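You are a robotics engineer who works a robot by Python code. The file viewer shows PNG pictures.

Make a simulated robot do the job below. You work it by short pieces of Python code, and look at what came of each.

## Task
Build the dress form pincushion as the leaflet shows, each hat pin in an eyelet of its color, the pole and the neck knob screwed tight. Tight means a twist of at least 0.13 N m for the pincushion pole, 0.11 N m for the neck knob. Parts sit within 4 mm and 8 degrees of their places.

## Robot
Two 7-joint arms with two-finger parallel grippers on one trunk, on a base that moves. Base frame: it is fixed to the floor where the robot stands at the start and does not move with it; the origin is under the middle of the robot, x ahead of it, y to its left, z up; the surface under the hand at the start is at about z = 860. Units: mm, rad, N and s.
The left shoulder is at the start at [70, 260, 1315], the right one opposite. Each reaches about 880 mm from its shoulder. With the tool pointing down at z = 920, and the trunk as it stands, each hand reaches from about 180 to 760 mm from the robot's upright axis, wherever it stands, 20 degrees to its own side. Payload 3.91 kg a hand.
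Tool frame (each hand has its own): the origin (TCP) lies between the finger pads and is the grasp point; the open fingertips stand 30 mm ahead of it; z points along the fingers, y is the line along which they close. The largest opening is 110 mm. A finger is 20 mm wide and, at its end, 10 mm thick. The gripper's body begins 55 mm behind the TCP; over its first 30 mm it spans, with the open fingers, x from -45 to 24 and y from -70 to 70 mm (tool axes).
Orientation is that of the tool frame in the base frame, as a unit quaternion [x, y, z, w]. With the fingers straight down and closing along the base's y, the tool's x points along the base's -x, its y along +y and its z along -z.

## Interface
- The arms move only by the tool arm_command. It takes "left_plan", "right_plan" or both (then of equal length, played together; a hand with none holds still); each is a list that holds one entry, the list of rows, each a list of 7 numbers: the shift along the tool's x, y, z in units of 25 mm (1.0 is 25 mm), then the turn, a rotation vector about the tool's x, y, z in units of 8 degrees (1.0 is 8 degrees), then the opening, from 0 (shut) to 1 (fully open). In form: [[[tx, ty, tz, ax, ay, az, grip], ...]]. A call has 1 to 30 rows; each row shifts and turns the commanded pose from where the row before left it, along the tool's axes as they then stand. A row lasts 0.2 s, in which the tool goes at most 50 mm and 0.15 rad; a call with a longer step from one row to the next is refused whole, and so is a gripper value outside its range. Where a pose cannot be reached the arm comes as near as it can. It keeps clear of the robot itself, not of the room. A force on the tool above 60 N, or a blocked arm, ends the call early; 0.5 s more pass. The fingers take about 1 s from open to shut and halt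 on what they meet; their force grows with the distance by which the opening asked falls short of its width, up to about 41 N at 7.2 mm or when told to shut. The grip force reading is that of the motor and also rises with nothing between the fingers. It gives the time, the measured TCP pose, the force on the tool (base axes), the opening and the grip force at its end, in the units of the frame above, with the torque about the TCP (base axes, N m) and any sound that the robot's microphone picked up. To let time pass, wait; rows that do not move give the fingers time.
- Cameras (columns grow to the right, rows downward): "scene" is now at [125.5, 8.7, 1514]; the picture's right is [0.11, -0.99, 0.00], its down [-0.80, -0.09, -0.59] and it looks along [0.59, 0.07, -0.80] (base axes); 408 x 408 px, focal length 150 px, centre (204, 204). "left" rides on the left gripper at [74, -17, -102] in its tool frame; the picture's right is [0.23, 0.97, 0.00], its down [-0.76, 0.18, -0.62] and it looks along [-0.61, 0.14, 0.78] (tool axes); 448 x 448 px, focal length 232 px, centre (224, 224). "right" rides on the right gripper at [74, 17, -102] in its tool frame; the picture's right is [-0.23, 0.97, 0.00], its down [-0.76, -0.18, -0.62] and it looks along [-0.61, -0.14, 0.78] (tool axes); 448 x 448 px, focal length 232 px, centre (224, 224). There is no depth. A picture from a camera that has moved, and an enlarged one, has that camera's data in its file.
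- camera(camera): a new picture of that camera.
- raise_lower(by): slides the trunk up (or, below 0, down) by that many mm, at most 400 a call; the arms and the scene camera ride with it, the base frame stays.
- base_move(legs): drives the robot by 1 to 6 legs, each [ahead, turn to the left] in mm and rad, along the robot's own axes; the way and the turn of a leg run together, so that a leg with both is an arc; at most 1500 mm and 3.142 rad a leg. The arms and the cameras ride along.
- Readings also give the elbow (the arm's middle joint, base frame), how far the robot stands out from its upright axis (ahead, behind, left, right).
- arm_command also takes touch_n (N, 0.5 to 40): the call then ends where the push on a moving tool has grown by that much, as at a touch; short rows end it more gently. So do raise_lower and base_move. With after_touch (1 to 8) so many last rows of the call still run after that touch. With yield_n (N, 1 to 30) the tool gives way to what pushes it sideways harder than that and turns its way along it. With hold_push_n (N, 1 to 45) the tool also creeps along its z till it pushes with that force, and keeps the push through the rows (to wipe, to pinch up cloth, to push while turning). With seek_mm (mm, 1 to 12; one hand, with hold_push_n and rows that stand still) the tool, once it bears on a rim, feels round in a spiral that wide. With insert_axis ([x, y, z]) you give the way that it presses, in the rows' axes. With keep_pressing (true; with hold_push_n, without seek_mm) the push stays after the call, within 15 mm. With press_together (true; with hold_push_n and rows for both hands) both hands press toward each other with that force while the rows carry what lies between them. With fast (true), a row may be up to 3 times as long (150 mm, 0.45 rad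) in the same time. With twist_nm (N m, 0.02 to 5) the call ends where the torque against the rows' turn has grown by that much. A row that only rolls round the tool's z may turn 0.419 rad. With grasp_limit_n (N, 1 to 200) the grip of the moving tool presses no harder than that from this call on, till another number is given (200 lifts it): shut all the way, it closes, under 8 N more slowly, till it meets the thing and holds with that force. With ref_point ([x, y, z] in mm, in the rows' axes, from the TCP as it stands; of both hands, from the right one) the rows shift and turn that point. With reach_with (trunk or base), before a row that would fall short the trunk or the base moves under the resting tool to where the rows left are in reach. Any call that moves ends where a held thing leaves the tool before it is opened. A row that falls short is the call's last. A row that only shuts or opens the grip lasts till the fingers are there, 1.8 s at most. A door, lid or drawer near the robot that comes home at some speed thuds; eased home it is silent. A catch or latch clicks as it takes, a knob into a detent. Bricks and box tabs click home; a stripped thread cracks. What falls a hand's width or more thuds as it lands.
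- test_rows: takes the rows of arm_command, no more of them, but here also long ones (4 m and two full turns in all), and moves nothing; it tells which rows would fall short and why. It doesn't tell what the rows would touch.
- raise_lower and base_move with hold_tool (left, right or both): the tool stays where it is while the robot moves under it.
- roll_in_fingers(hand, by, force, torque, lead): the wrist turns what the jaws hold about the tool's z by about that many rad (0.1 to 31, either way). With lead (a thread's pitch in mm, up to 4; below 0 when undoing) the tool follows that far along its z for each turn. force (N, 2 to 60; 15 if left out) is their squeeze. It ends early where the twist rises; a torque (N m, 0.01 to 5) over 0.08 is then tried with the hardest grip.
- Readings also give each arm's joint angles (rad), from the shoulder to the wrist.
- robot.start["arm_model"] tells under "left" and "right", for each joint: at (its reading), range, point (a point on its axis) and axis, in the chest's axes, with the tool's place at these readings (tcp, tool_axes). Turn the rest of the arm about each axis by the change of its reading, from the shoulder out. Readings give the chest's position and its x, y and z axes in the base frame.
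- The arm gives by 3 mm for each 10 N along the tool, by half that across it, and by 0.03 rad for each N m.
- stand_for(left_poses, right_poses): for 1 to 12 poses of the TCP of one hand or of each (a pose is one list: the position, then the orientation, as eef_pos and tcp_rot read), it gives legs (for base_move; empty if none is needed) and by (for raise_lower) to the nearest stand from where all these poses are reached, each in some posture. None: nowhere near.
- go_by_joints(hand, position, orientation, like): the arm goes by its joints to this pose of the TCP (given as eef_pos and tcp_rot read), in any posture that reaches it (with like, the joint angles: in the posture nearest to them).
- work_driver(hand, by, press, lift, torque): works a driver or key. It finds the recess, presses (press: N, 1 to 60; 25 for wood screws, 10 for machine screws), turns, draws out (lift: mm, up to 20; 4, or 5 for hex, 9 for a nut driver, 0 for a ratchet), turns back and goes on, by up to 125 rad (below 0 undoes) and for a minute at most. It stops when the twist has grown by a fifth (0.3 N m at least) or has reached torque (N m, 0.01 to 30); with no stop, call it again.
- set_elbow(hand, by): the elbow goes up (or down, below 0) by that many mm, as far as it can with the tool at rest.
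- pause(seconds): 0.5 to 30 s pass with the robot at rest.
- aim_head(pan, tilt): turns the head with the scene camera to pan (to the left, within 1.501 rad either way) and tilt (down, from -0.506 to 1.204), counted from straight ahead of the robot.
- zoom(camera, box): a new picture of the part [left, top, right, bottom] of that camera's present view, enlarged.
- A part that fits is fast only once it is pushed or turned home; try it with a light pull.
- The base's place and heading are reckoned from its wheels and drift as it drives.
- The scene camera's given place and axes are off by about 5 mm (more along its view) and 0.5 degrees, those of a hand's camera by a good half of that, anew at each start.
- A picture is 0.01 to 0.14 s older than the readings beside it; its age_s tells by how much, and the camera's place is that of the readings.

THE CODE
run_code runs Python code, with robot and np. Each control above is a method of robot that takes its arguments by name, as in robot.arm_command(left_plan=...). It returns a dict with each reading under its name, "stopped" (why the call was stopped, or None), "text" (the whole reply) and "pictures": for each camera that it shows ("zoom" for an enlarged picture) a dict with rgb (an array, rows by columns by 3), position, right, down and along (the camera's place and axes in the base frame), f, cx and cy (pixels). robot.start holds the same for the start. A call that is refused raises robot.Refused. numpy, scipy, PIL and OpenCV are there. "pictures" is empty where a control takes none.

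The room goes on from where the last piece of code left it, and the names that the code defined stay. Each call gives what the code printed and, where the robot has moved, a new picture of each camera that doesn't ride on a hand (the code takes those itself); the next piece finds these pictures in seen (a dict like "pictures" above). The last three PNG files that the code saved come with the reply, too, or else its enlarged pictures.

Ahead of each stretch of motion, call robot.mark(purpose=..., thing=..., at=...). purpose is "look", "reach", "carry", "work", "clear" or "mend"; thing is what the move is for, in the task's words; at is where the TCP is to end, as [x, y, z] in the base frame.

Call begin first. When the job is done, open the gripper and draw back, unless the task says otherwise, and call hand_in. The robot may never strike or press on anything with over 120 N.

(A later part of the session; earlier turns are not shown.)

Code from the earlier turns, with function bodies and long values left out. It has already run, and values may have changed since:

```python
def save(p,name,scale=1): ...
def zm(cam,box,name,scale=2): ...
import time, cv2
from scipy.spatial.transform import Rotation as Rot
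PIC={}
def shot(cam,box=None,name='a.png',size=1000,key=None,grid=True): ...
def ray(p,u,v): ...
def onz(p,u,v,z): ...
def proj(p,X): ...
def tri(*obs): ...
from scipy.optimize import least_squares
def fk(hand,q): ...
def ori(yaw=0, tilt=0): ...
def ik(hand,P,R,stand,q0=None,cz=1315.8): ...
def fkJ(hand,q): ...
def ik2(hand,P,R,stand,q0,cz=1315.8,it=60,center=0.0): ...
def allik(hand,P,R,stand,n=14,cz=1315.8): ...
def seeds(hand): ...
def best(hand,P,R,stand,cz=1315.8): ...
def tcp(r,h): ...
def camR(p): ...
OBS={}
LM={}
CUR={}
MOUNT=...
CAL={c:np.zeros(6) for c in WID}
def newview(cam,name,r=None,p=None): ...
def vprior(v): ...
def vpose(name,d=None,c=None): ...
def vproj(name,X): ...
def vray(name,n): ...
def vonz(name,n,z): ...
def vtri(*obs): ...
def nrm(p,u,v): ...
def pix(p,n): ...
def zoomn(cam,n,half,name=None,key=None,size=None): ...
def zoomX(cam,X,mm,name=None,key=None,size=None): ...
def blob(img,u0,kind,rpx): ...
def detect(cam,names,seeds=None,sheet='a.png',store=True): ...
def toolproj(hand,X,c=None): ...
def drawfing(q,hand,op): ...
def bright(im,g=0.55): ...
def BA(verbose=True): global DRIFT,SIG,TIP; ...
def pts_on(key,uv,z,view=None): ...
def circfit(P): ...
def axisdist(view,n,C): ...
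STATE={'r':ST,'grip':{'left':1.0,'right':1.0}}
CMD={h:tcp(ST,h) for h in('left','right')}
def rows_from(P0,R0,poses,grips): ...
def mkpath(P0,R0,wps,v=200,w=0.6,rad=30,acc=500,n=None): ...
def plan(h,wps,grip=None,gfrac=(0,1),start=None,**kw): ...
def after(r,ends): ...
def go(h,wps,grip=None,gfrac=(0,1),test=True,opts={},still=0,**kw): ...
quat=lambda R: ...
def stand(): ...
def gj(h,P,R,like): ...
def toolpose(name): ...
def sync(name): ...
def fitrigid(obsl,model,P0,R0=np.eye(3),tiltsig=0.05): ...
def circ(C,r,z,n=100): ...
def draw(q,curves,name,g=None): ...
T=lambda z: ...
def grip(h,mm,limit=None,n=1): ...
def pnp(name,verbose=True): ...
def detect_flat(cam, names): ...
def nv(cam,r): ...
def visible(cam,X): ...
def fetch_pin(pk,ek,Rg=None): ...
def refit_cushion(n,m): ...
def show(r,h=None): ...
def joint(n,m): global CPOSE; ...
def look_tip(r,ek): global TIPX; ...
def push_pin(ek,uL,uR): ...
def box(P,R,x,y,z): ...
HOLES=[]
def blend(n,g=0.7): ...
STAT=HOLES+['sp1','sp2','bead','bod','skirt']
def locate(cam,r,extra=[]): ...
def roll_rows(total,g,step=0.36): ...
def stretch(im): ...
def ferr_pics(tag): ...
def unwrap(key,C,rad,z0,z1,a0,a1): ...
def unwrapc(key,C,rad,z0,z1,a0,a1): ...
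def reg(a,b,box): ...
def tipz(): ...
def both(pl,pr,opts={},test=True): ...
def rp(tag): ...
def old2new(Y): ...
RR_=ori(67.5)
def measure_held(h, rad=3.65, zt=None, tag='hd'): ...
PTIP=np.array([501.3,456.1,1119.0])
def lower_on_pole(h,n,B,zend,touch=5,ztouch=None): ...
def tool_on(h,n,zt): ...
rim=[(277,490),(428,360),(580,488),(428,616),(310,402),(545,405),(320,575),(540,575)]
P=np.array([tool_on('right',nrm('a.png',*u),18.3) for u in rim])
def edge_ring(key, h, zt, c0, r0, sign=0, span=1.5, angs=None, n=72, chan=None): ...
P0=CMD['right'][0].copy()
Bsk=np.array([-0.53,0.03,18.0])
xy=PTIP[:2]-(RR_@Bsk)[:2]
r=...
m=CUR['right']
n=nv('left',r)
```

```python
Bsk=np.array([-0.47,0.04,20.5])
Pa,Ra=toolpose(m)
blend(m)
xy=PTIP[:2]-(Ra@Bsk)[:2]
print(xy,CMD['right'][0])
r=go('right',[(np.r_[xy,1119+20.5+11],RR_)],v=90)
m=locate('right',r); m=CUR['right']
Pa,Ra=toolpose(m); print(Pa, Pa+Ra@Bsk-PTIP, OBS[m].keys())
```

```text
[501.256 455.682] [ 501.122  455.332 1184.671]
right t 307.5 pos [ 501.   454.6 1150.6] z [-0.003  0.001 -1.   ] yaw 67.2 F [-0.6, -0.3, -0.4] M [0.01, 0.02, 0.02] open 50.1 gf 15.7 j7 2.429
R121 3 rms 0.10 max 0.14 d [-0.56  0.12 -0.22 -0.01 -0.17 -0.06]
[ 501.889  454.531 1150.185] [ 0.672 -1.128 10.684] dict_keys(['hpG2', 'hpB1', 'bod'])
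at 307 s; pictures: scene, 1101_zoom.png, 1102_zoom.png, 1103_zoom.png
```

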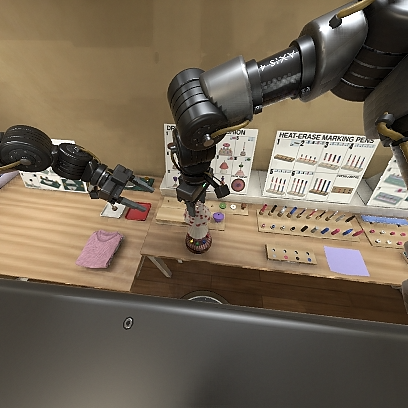

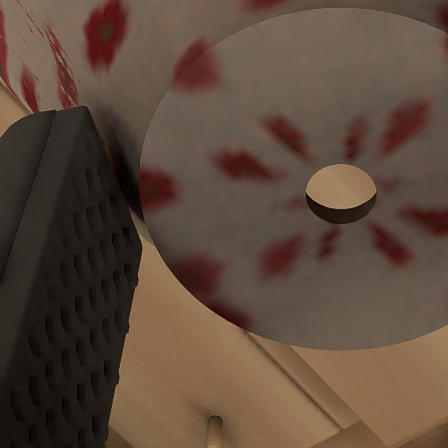

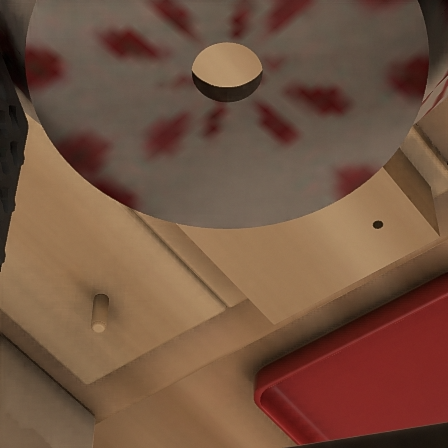

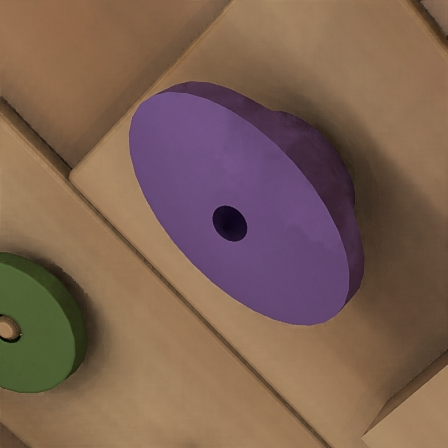

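```python
P0=CMD['right'][0].copy()
xy=P0[:2]+[-0.4,0.9]
r=go('right',[(np.r_[xy,P0[2]-5],RR_),(np.r_[xy,P0[2]-24],RR_)],v=25,rad=1.5,opts=dict(touch_n=3))
print(r['stopped'])
m=nv('right',r)
z=shot('right',[130,90,330,290],'b.png',900)
```

```text
right t 309.0 pos [ 502.1  456.1 1128.2] z [-0.003  0.001 -1.   ] yaw 67.2 F [0.4, 0.5, -0.4] M [-0.02, -0.01, 0.04] open 50.1 gf 16.1 j7 2.435
None
at 309 s; pictures: scene, b.png
```

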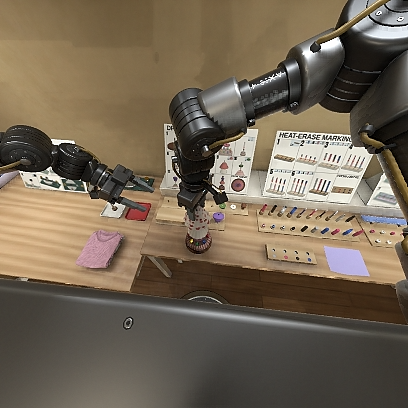

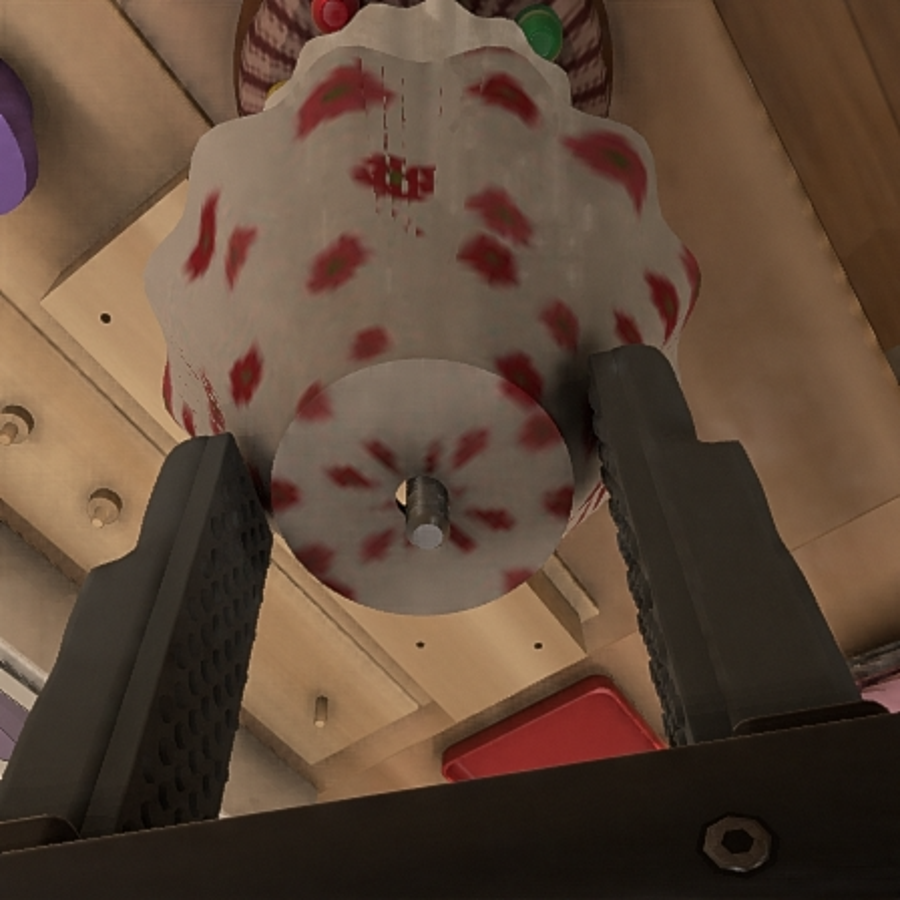

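```python
P0=CMD['right'][0].copy()
xy=P0[:2]+0.6*RR_[:2,1]
r=go('right',[(np.r_[xy,1068.],RR_)],v=60,acc=200)
m=nv('right',r)
z=shot('right',[130,90,330,290],'b.png',900)
n=nv('left',r); detect_flat('left',HOLES); pnp(n)
zoomX('left',[501,456,1040],110,'c.png',size=900)
```

```text
right t 310.7 pos [ 501.1  455.1 1068.7] z [-0.003  0.001 -1.   ] yaw 67.2 F [0.3, -0.4, -0.4] M [-0.02, 0.03, 0.01] open 50.1 gf 15.8 j7 2.436
L124 4 rms 0.04 max 0.05 d [ 0.22 -0.26 -0.21  0.17  0.01  0.06]
at 311 s; pictures: scene, b.png, c.png
```

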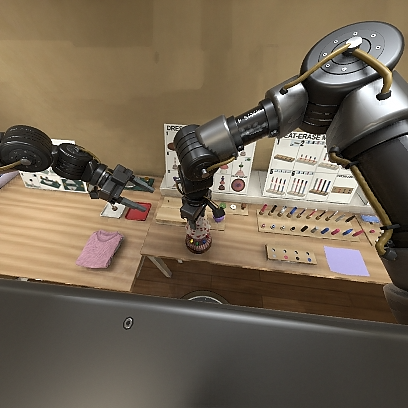

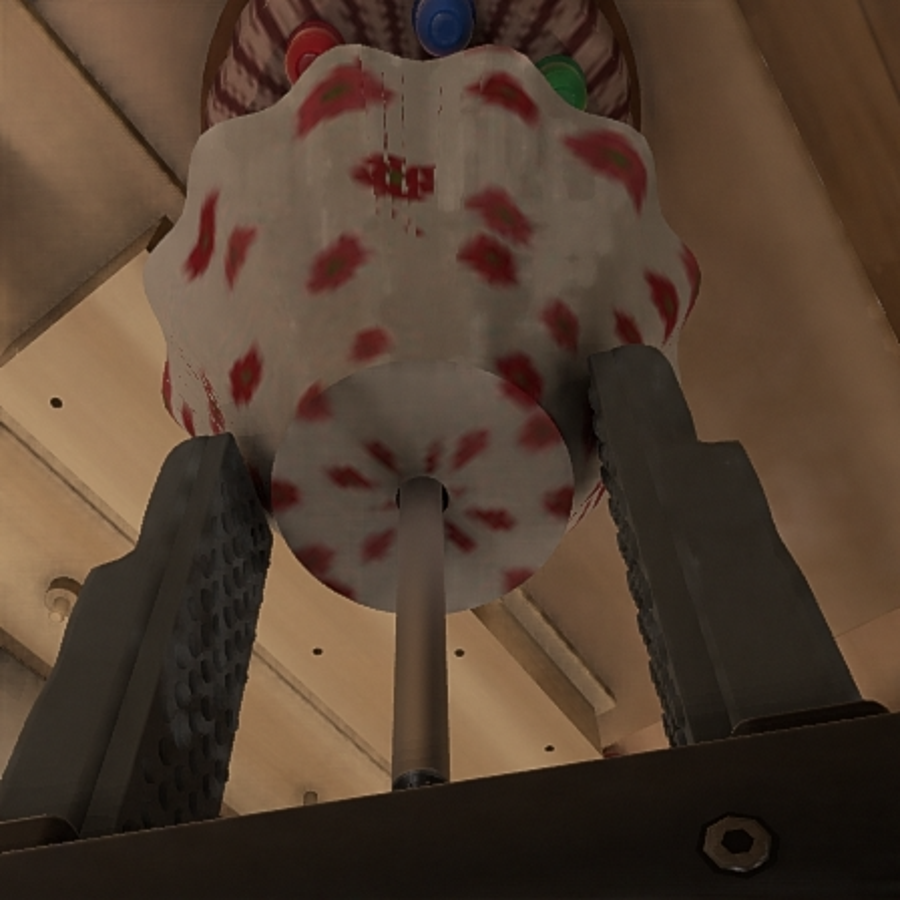

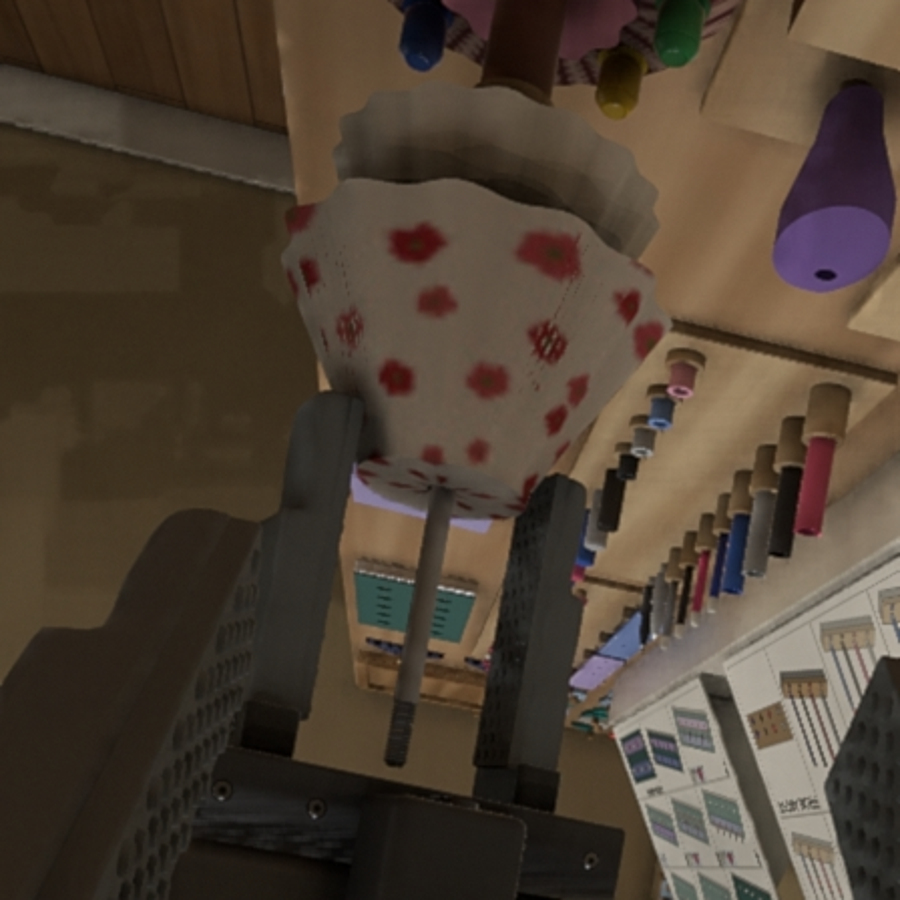

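```python
robot.mark(purpose='clear',thing='skirt',at=[501,456,1178])
r=grip('right',56)
print(r['text'][-400:])
n=nv('left',r); detect_flat('left',HOLES); pnp(n)
zoomX('left',[501,456,1040],110,'c.png',size=900)
```

```text
right t 311.5 pos [ 501.1  455.2 1068.6] z [-0.003  0.001 -1.   ] yaw 67.2 F [0.4, -0.3, 0.2] M [0.01, -0.06, -0.02] open 56.3 gf 0.1 j7 2.436
, 2.436]
right_elbow: [526.6, 244.9, 1436.1]
right joints allow a turn about the tool's z of: [0.524, -3.316]
trunk travel left (down, up): [-826.0, 114.0]
robot x, y, heading: [106.9, 395.5, 0.019]
stands out: [492.0, 284.0, 676.0, 326.0]
chest position: [107.0, 395.7, 1317.0]
chest axes: [[0.9999, 0.0172, -0.0001], [-0.0172, 0.9999, -0.0002], [0.0001, 0.0002, 1.0]]
head pan, tilt: [0.101, 0.932]
L125 4 rms 0.05 max 0.07 d [ 0.23 -0.29 -0.18  0.16  0.02  0.05]
at 312 s; pictures: scene, c.png
```

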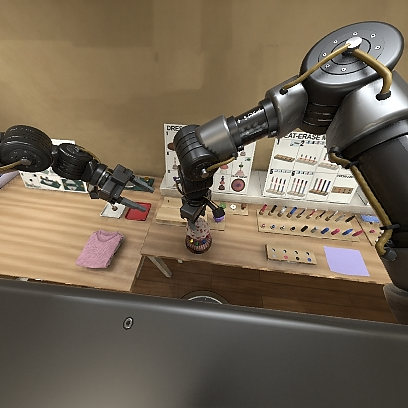

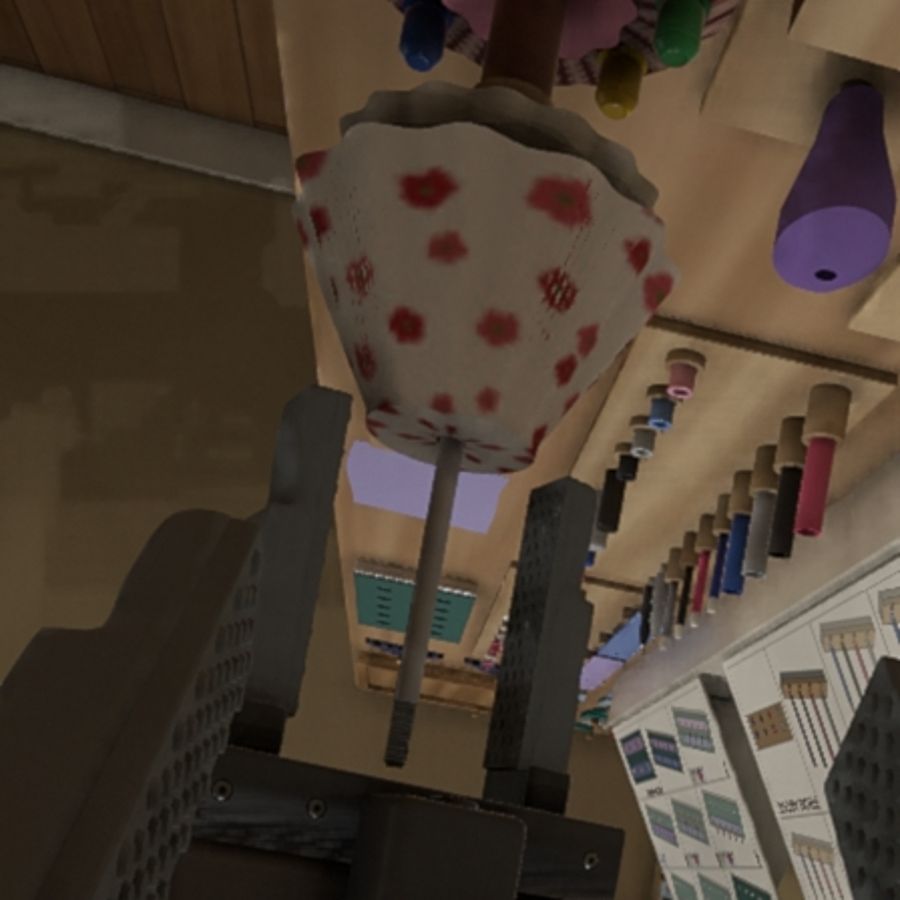

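```python
P0=CMD['right'][0].copy()
Rb=ori(40)
robot.mark(purpose='reach',thing='green belt',at=[698,356,904])
r=go('right',[(np.r_[P0[:2],1185.],RR_),(np.array([610,395,1160.]),ori(55)),(np.array([697.5,356,1010.]),Rb),(np.array([697.5,356,935.]),Rb)],grip=52/110,gfrac=(0.5,1),v=220,rad=25)
m=locate('right',r); m=CUR['right']
print(OBS[m].keys(),toolpose(m)[0])
shot('right',None,'a.png',900)
zoomX('right',[698,356,882],40,'b.png',size=900)
```

```text
right t 314.9 pos [698.1 354.2 935.1] z [-0.001  0.002 -1.   ] yaw 39.6 F [0.0, -0.2, 0.0] M [-0.02, -0.02, 0.04] open 52.4 gf 0.1 j7 2.171
R126 2 rms 0.06 max 0.07 d [ 0.13 -0.62 -0.31  0.08 -0.07 -0.01]
dict_keys(['hpB1', 'bod']) [697.251 354.283 934.621]
at 315 s; pictures: scene, a.png, b.png
```

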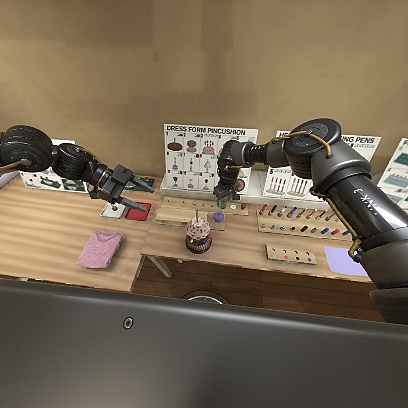

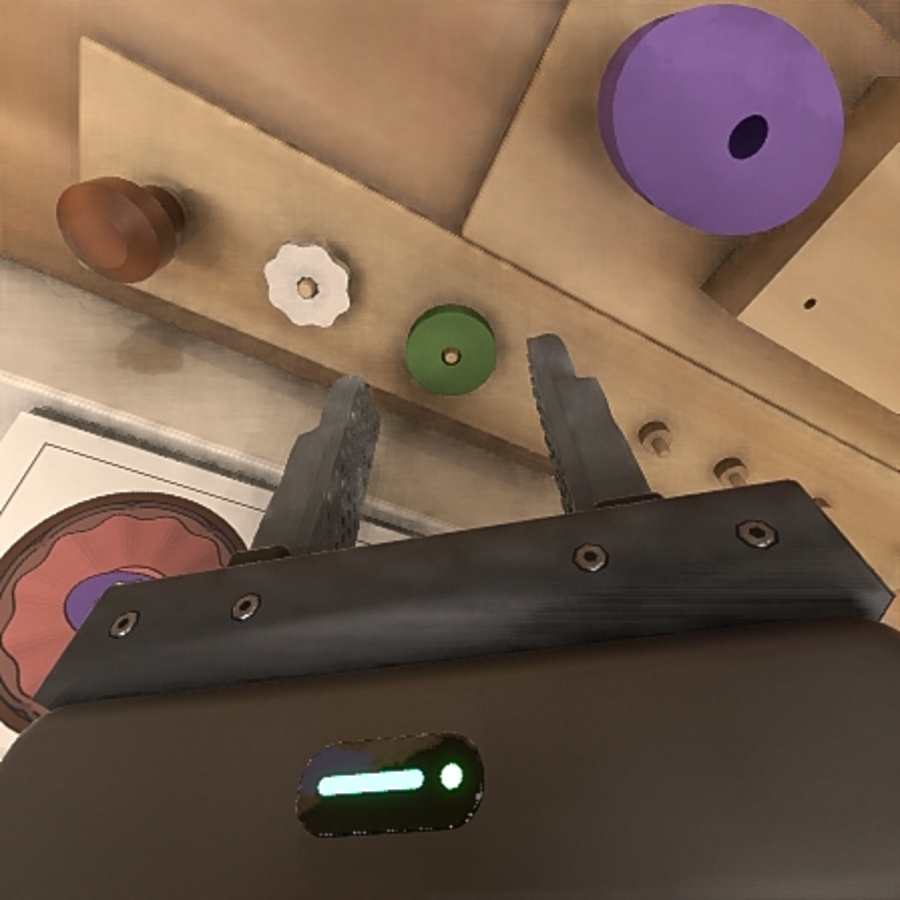

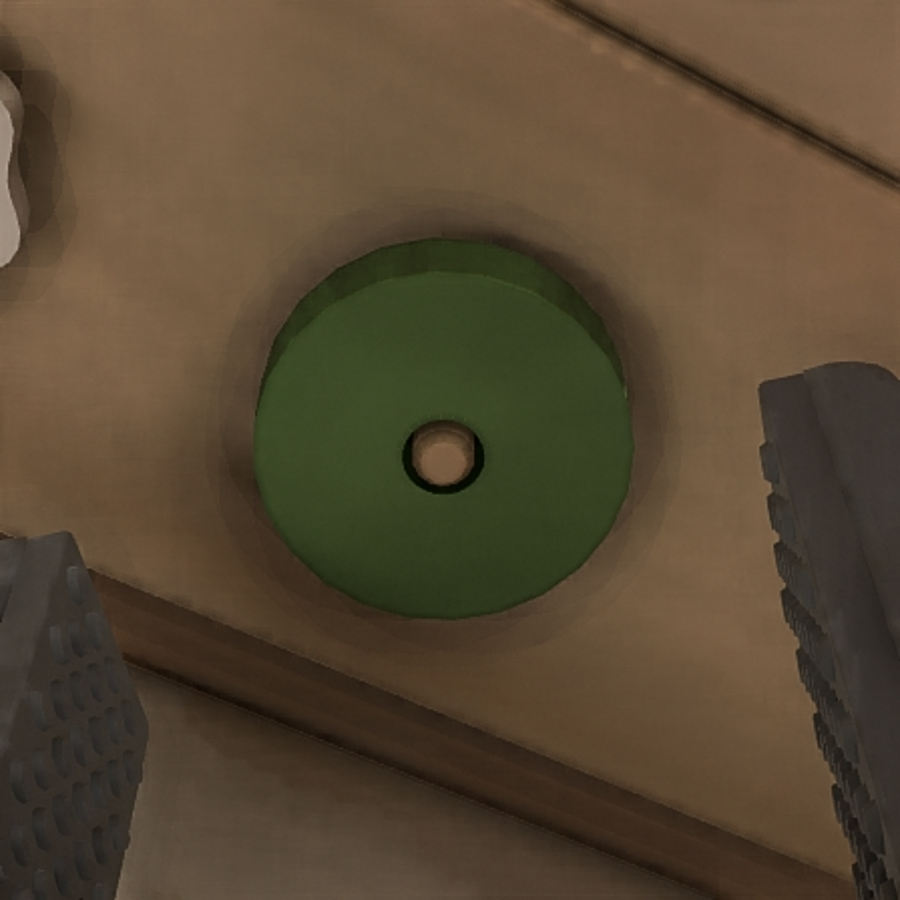

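```python
PIC['beltR']=PIC['b.png']; 
n=nv('left',r); detect_flat('left',HOLES); pnp(n)
zoomX('left',[698,356,882],40,'a.png',key='beltL',size=900)
zoomX('left',[698,275,890],45,'b.png',key='knobL',size=900)
zoomX('right',[698,275,890],62,'c.png',key='knobR',size=1100)
print(PIC['beltR'].get('view'),PIC['beltL'].get('view'))
```

```text
L127 4 rms 0.05 max 0.07 d [ 0.27 -0.29 -0.21  0.17  0.02  0.06]
None L127
at 315 s; pictures: a.png, b.png, c.png
```

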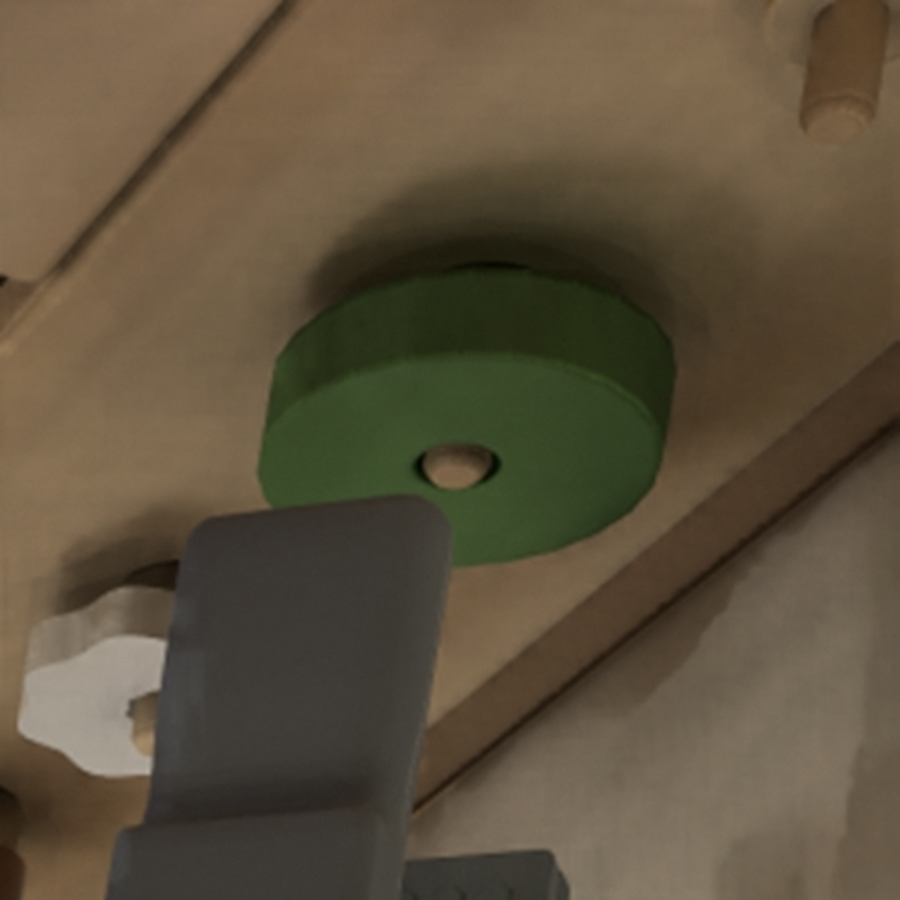

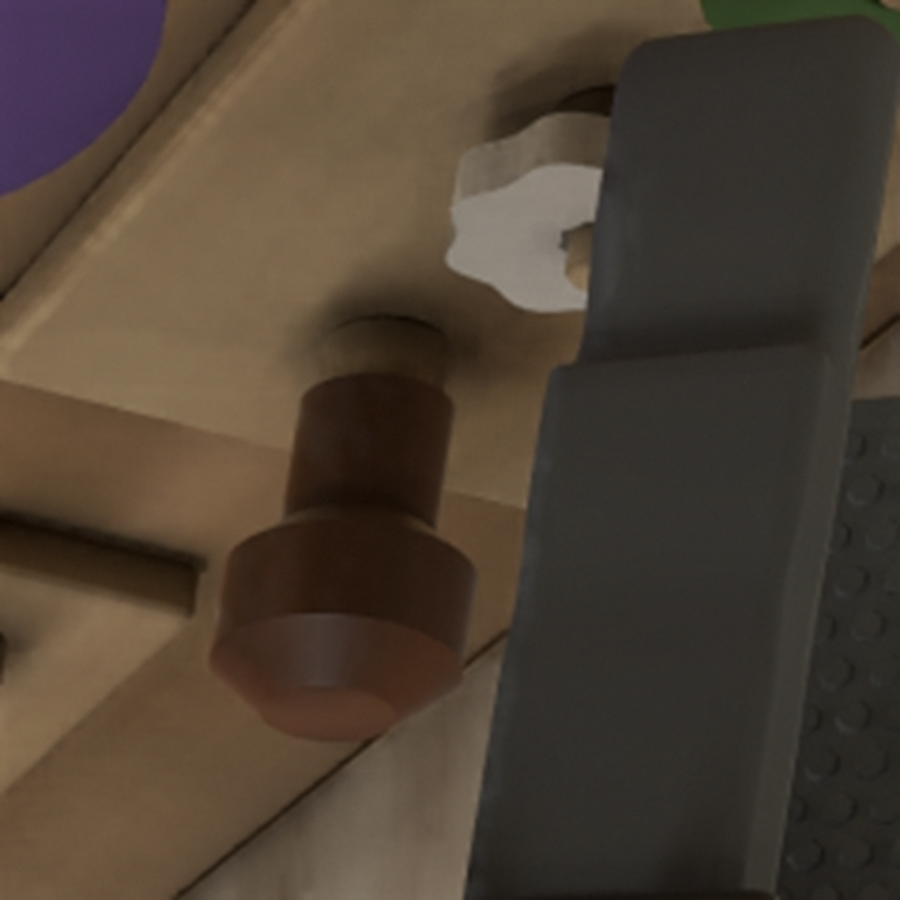

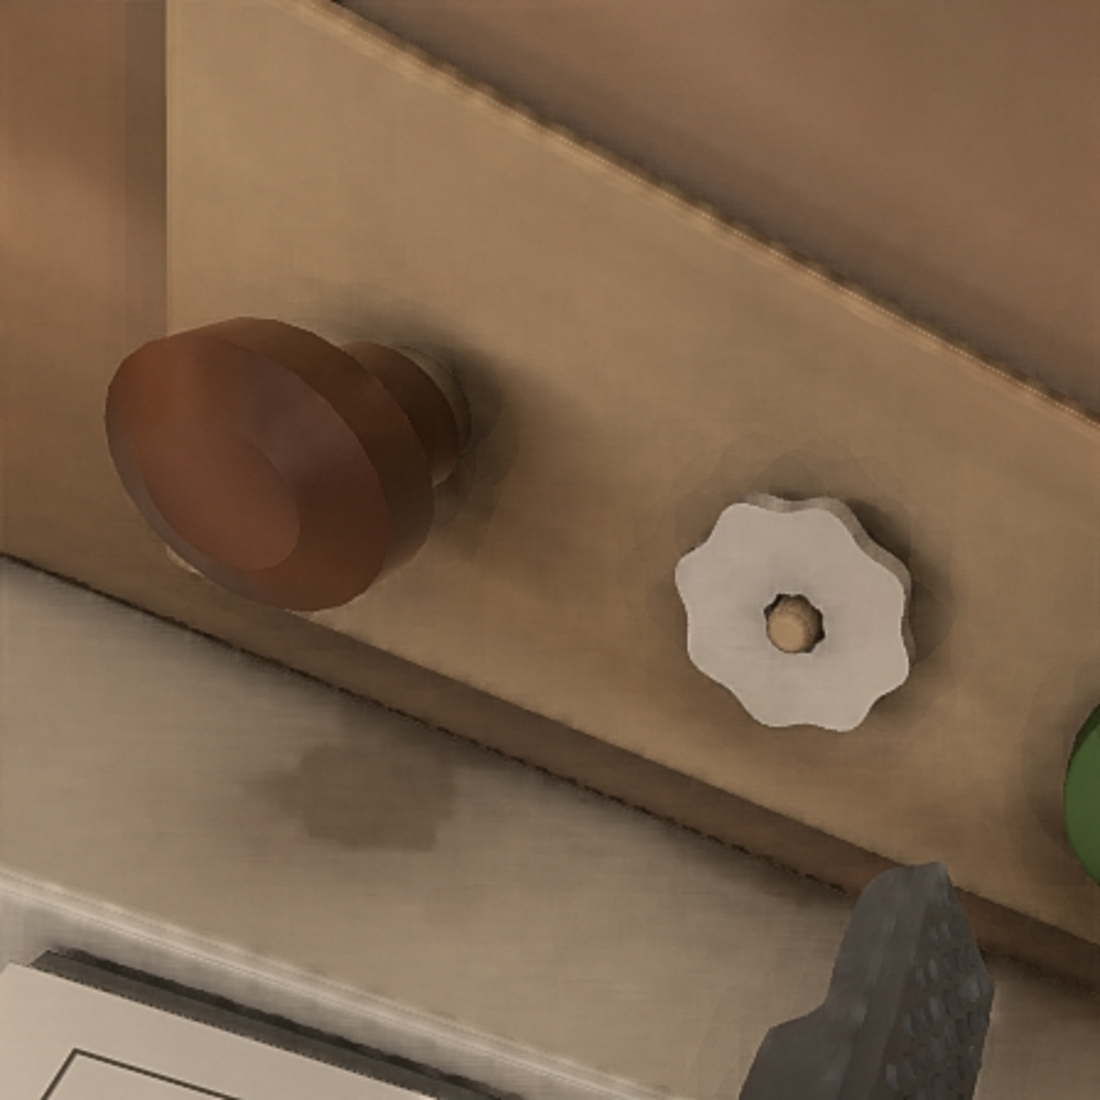

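```python
mR=CUR['right']; nL=CUR['left']; PIC['beltR']['view']=mR
print('belt',vtri((mR,nrm('beltR',443,455.5)),(nL,nrm('beltL',458,464))))
print('knobtop',vtri((mR,nrm('knobR',221,494)),(nL,nrm('knobL',329,714))))
for z in [882,883,884]:
    print(z,circfit(pts_on('beltR',[(254,440),(443,271),(633,445),(443,619),(307,324),(578,325),(310,567),(578,568)],z)),circfit(pts_on('beltL',[(259,467),(470,352),(662,450),(330,377),(600,375),(600,527),(480,564)],z)))
for z in [873,874,875]:
    print('bottom',z,circfit(np.r_[pts_on('beltL',[(275,368),(340,298),(470,268),(600,285),(672,350)],z),pts_on('beltR',[(443,237),(330,272),(560,272)],z)]))
for z in [878,879,880,881]:
    print('collar',z,vonz(mR,nrm('knobR',795,623),z), circfit(pts_on('knobR',[(675,578),(735,504),(822,507),(897,576),(908,665),(852,731),(768,725),(692,660)],z)))
```

```text
belt (array([700.342, 361.004, 887.972]), [4.18, 4.18])
knobtop (array([698.621, 251.097, 908.06 ]), [0.47, 0.47])
882 (array([709.872, 364.653]), np.float64(33.60368446252573), np.float64(0.9621749742764507)) (array([699.304, 354.63 ]), np.float64(17.093306706523627), np.float64(0.39023880000794975))
883 (array([709.343, 364.368]), np.float64(33.389496972533415), np.float64(0.9560421395700303)) (array([698.551, 356.193]), np.float64(17.028050774821295), np.float64(0.38874901240693305))
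884 (array([708.813, 364.083]), np.float64(33.17530948255166), np.float64(0.9499093048530796)) (array([697.798, 357.756]), np.float64(16.962794843091125), np.float64(0.38725922475403607))
bottom 873 (array([694.125, 354.841]), np.float64(17.674565009250124), np.float64(7.072403083718628))
bottom 874 (array([694.252, 354.838]), np.float64(18.1188330119944), np.float64(6.167154563817425))
bottom 875 (array([694.419, 354.895]), np.float64(18.655374499890986), np.float64(6.414427983335681))
collar 878 [699.225 300.588 878.   ] (array([699.256, 300.564]), np.float64(14.894724557558778), np.float64(0.3063066921691817))
collar 879 [698.775 300.708 879.   ] (array([698.805, 300.685]), np.float64(14.802146976339214), np.float64(0.3044028548448168))
collar 880 [698.324 300.829 880.   ] (array([698.355, 300.805]), np.float64(14.709569395111751), np.float64(0.3024990175131528))
collar 881 [697.874 300.949 881.   ] (array([697.904, 300.926]), np.float64(14.61699181387425), np.float64(0.30059518018301645))
at 315 s; pictures: none, as the robot has not moved
```

```python
zoomX('right',[698,356,882],40,None,key='beltR',size=900)
print('belt',vtri((mR,nrm('beltR',443,455.5)),(nL,nrm('beltL',458,464))))
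for z in [882,883,884]:
    print(z,circfit(pts_on('beltR',[(254,440),(443,271),(633,445),(443,619),(307,324),(578,325),(310,567),(578,568)],z)),circfit(pts_on('beltL',[(259,467),(470,352),(662,450),(330,377),(600,375),(600,527),(480,564)],z)))
for z in [873,874,875]:
    print('bottom',z,circfit(np.r_[pts_on('beltL',[(275,368),(340,298),(470,268),(600,285),(672,350)],z),pts_on('beltR',[(443,237),(330,272),(560,272)],z)]))
# knob profile overlay
K=np.array([698.6,251.1])
cur=[circ(K,7,908),circ(K,13,902),circ(K,13,892),circ(K,8,889),circ(K,8,874),circ(K,6.5,866)]
draw(PIC['knobL'],cur,'a.png',0.6); draw(PIC['knobR'],cur,'b.png',0.6)
```

```text
belt (array([698.813, 355.589, 882.691]), [0.29, 0.29])
882 (array([698.818, 355.716]), np.float64(16.90442076829275), np.float64(0.12230611177302109)) (array([699.304, 354.63 ]), np.float64(17.093306706523627), np.float64(0.39023880000794975))
883 (array([698.359, 355.488]), np.float64(16.796673195039542), np.float64(0.1215265413481248)) (array([698.551, 356.193]), np.float64(17.028050774821295), np.float64(0.38874901240693305))
884 (array([697.899, 355.261]), np.float64(16.688925621734917), np.float64(0.12074697088923614)) (array([697.798, 357.756]), np.float64(16.962794843091125), np.float64(0.38725922475403607))
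bottom 873 (array([699.241, 354.127]), np.float64(16.148204491100667), np.float64(1.4620551743539103))
bottom 874 (array([699.005, 354.831]), np.float64(16.553525639607912), np.float64(0.913646079061472))
bottom 875 (array([698.757, 355.553]), np.float64(16.98897124303248), np.float64(0.4674985175913555))
at 315 s; pictures: a.png, b.png
```

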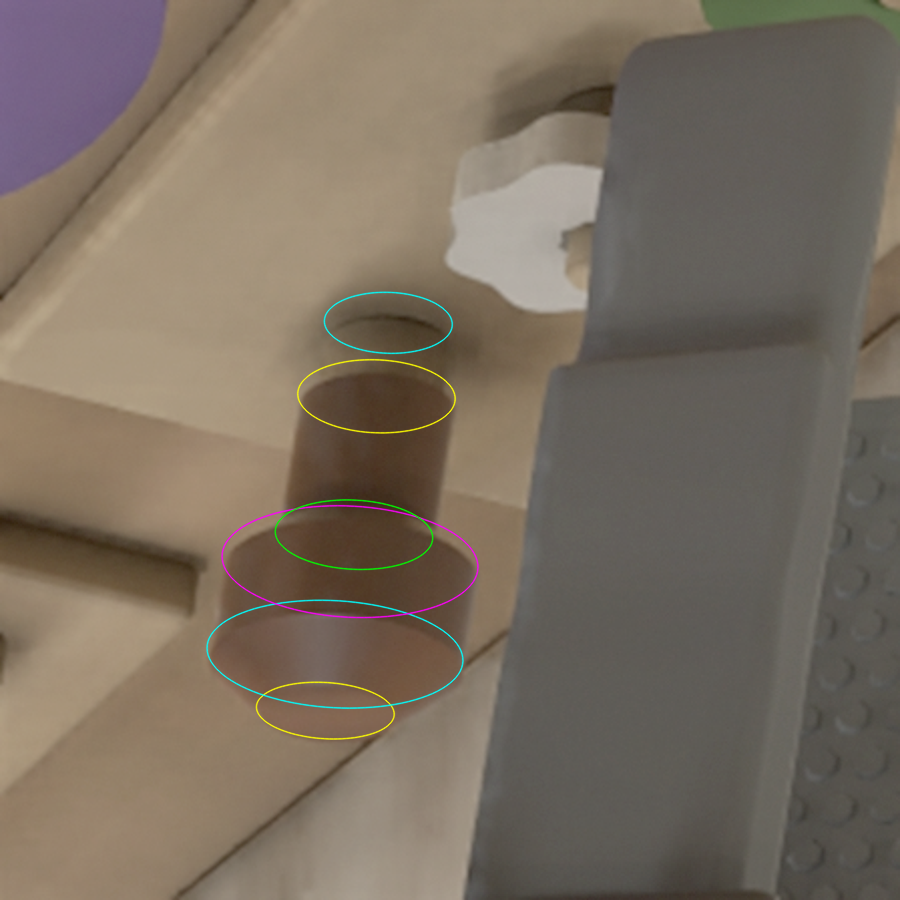

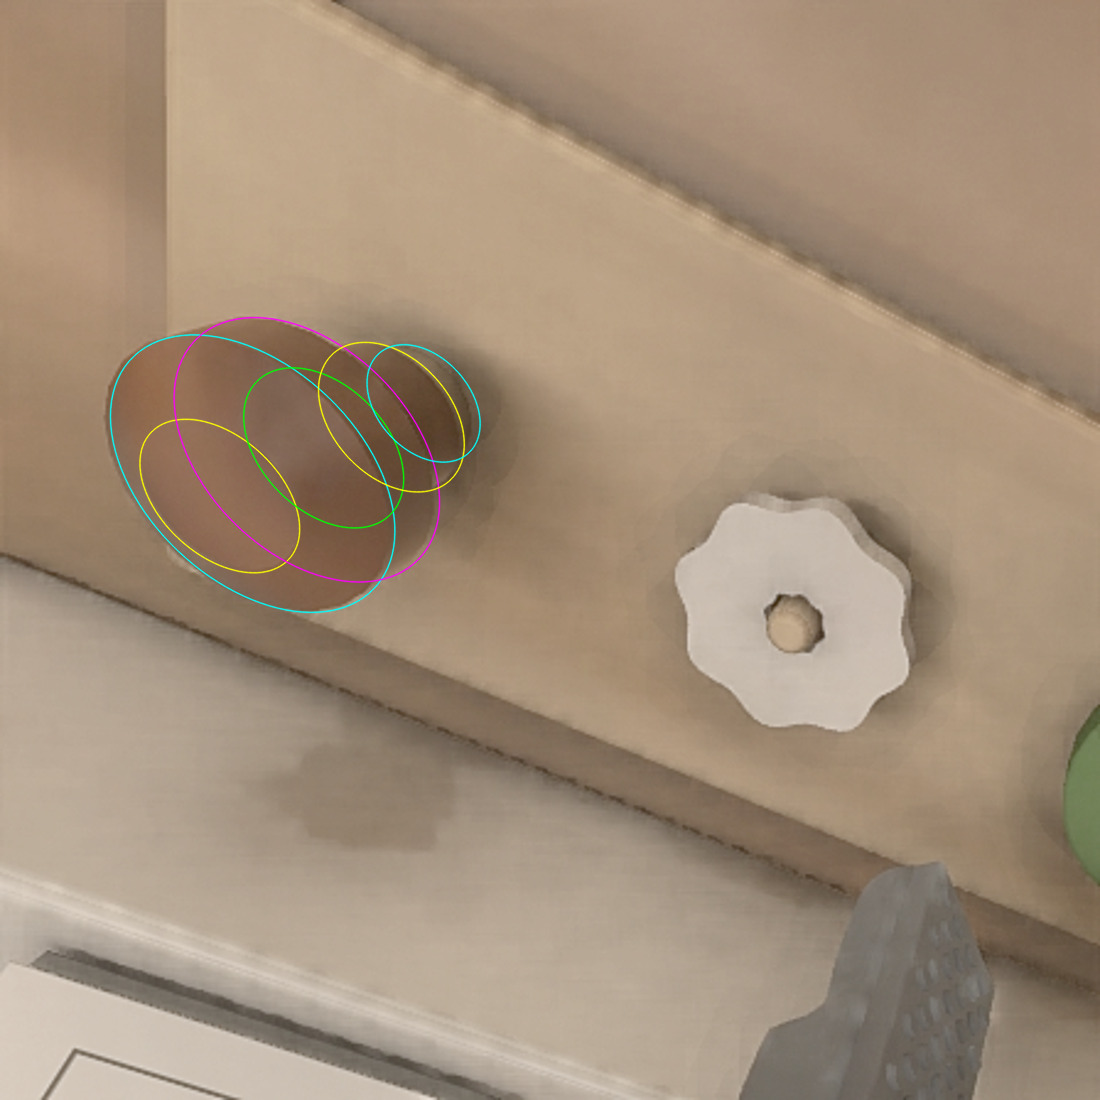

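```python
LM['belt']=np.array([698.6,355.6,882.6]); LM['knob']=np.array([698.6,251.1,908.1]); LM['collar']=np.array([698.2,300.9,880.4])
blend(mR,0.8)
r=go('right',[(np.r_[LM['belt'][:2],904.],Rb)],v=90,grip=46/110)
m=locate('right',r); m=CUR['right']; print(toolpose(m)[0])
z=shot('right',[150,110,300,260],'a.png',900)
zt=toolpose(m)[0][2]-882.6
print(zt,edge_ring('a.png','right',zt,[0,0],17.0,span=2.5))
```

```text
right t 316.2 pos [699.9 356.5 905. ] z [-0.003  0.001 -1.   ] yaw 39.6 F [0.0, -0.3, 0.0] M [0.03, 0.0, -0.03] open 45.7 gf 0.0 j7 2.101
R128 2 rms 0.05 max 0.06 d [-0.11 -0.44  0.19  0.07 -0.1  -0.06]
[699.506 355.458 904.484]
21.88408032580685 (array([ 0.311,  0.473, 17.01 ]), np.float64(0.8169014084507042))
at 316 s; pictures: scene, a.png
```

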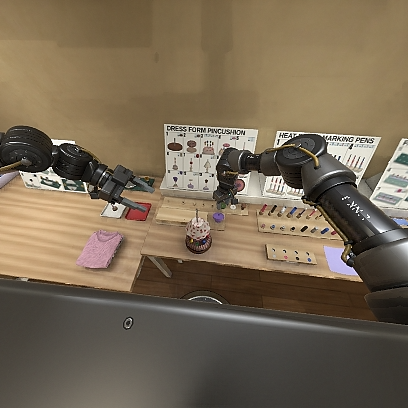

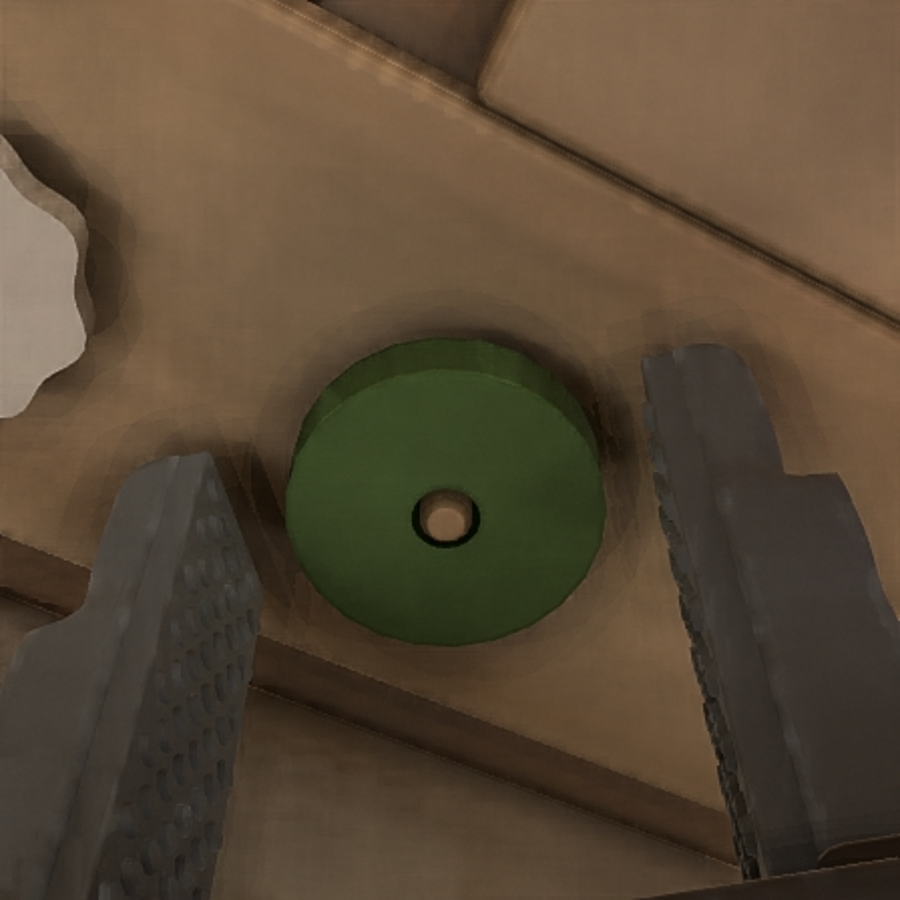

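```python
r=grip('right',0,limit=15)
m=nv('right',r); z=shot('right',[150,110,300,260],'a.png',900)
e=edge_ring('a.png','right',zt,[0.3,0],17.0,span=1.5); print(e)
Bb=np.r_[e[0][:2],zt+7]
P0=CMD['right'][0].copy()
robot.mark(purpose='carry',thing='green belt',at=[501.3,456.1,1068])
r=go('right',[(P0+[0,0,20],None)],v=50)
print(r['stopped'])
Rt=ori(62)
xy=PTIP[:2]-(Rt@Bb)[:2]
if r['stopped'] is None and abs(r['right_force'][2] if 'right_force' in r else 0)<3:
    r=go('right',[(np.array([697,356,1010.]),Rb),(np.array([610,395,1175.]),ori(52)),(np.r_[xy,1180.],Rt),(np.r_[xy,1160.],Rt)],v=220,rad=20)
    m=locate('right',r); m=CUR['right']; print(toolpose(m)[0],OBS[m].keys())
    z=shot('right',[150,110,300,260],'a.png',900)
    e=edge_ring('a.png','right',zt,[0.3,0],17.0,span=1.5); print(e)
    n=nv('left',r); detect_flat('left',HOLES); pnp(n)
    zoomX('left',[501,456,1125],45,'b.png',key='hl',size=900)
```

```text
right t 317.8 pos [698.7 354.1 904.5] z [-0.003  0.001 -1.   ] yaw 39.9 F [-0.2, -1.0, 0.4] M [0.03, -0.01, -0.02] open 33.1 gf 11.9 j7 2.101
(array([-0.516, -0.06 , 16.987]), np.float64(0.7323943661971831))
right t 318.8 pos [699.5 355.3 925.3] z [ 0.  0. -1.] yaw 39.8 F [-0.4, 0.1, 0.6] M [-0.01, 0.01, 0.05] open 33.1 gf 12.5 j7 2.115
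None
right t 321.6 pos [ 503.5  455.6 1161.2] z [ 0.004 -0.002 -1.   ] yaw 61.6 F [0.4, -0.5, -0.5] M [0.01, 0.0, -0.03] open 33.1 gf 12.4 j7 2.506
R130 4 rms 0.13 max 0.17 d [ 0.02 -0.39 -0.14  0.13  0.08 -0.05]
[ 502.854  455.963 1160.416] dict_keys(['hpR1', 'hpB1', 'hpY2', 'bod'])
(array([-0.523, -0.11 , 16.966]), np.float64(0.6764705882352942))
L131 4 rms 0.04 max 0.06 d [ 0.18 -0.32 -0.64  0.15  0.06  0.03]
at 322 s; pictures: scene, a.png, b.png
```

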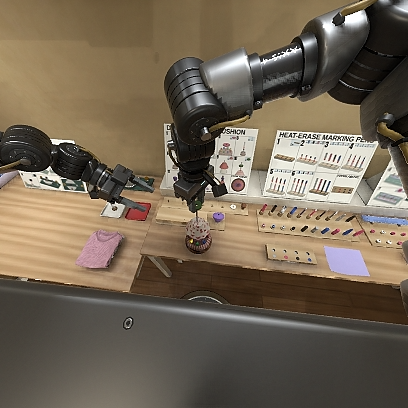

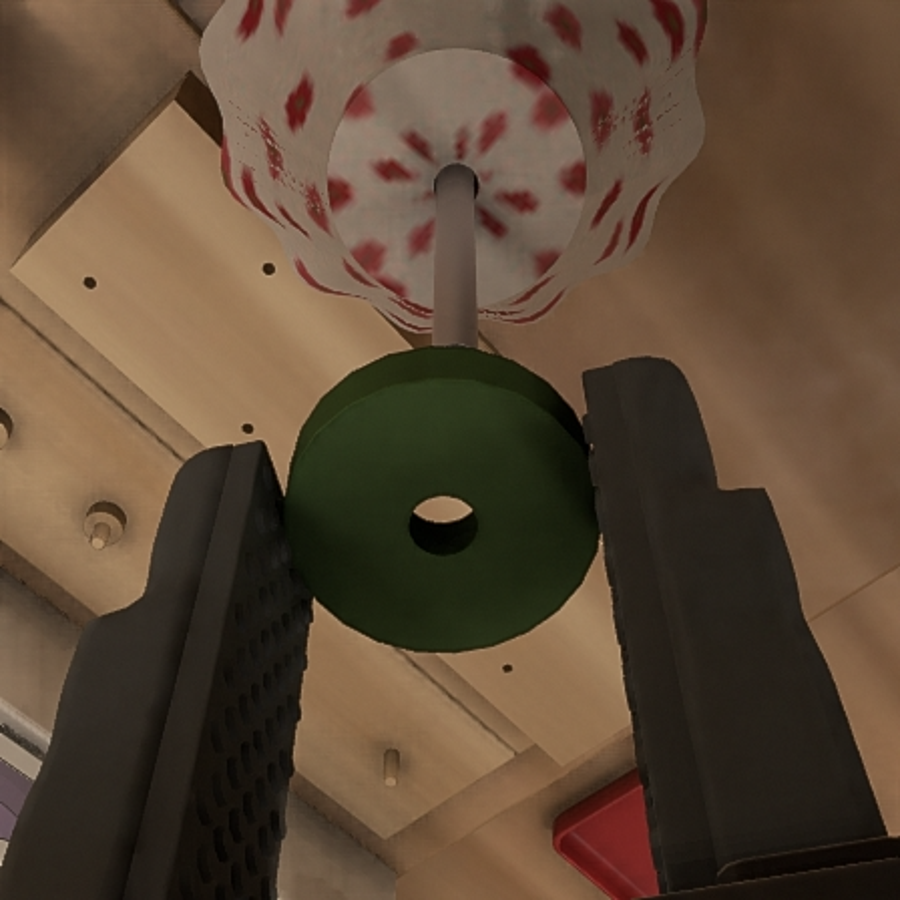

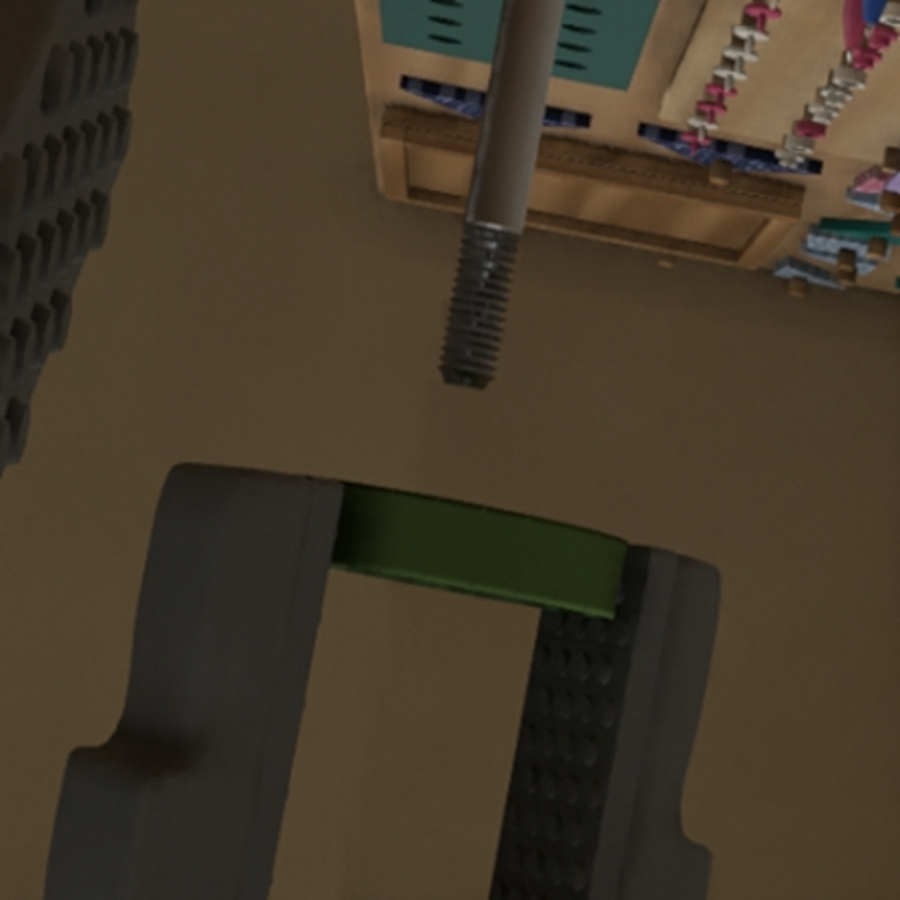

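```python
PIC['a.png']['view']=m
Pa,Ra=toolpose(m)
Bb=np.array([-0.52,-0.08,zt+7])
print('bore-tip',Pa+Ra@Bb-PTIP)
print('tip dist',axisdist(n,nrm('hl',464,386),PTIP))
q=pix('hl',vproj(n,np.array([PTIP,Pa+Ra@Bb,Pa+Ra@(Bb-[0,0,7])]))); print(q)
for zz in [1035,1036,1037]: print(zz,vonz(m,nrm('a.png',456,183),zz),circfit(pts_on('a.png',[(328,180),(456,48),(585,180),(365,87),(548,90),(365,270),(550,268)],zz)))
```

```text
bore-tip [ 1.94   0.211 12.532]
tip dist (0.1, 1118.5)
[[463.962 391.183]
 [461.057 517.695]
 [448.458 586.64 ]]
1035 [ 501.324  456.501 1035.   ] (array([501.652, 456.902]), np.float64(21.105162088243517), np.float64(0.24997000919199053))
1036 [ 501.101  456.247 1036.   ] (array([501.427, 456.645]), np.float64(21.01327083215691), np.float64(0.24888164711910932))
1037 [ 500.878  455.992 1037.   ] (array([501.203, 456.389]), np.float64(20.92137957605225), np.float64(0.2477932850359359))
at 322 s; pictures: none, as the robot has not moved
```

```python
r=lower_on_pole('right',m,Bb,1068.,touch=4)
r=STATE['r']
n=nv('left',r); detect_flat('left',HOLES); pnp(n)
zoomX('left',[501,456,1075],65,'b.png',key='hl',size=900)
m=nv('right',r); z=shot('right',[150,110,300,260],'a.png',900)
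```

```text
shift [ 501.82   456.18  1090.116]
Traceback (most recent call last):
  File "code105", line 1, in <module>
    r=lower_on_pole('right',m,Bb,1068.,touch=4)
  File "code76", line 6, in lower_on_pole
    r=go(h,[(np.r_[xy,Pa[2]-3],None),(np.r_[xy,z1],None)],v=25,rad=1.5,opts=dict(touch_n=3))
  File "code22", line 61, in go
    t=robot.test_rows(**{h+'_plan':[rows]})['text']
      ~~~~~~~~~~~~~~~^^^^^^^^^^^^^^^^^^^^^^
Refused: the rows must be a list of 1 to 30 entries
at 322 s; pictures: none, as the robot has not moved
```

```python
print(CMD['right'][0],Pa)
xy=PTIP[:2]-(Ra@Bb)[:2]; print(xy)
z0=CMD['right'][0][2]
r=go('right',[(np.r_[xy,z0-4],None),(np.r_[xy,z0-24],None)],v=25,rad=1.5,opts=dict(touch_n=3))
print(r['stopped'])
m=nv('right',r); z=shot('right',[150,110,300,260],'a.png',900)
```

```text
[ 502.484  455.905 1160.333] [ 502.854  455.963 1160.416]
[500.914 455.753]
right t 323.3 pos [ 500.2  454.9 1137.2] z [ 0.004 -0.002 -1.   ] yaw 61.6 F [0.8, 0.5, 0.0] M [0.01, 0.02, -0.01] open 33.1 gf 12.4 j7 2.527
None
at 323 s; pictures: scene, a.png
```

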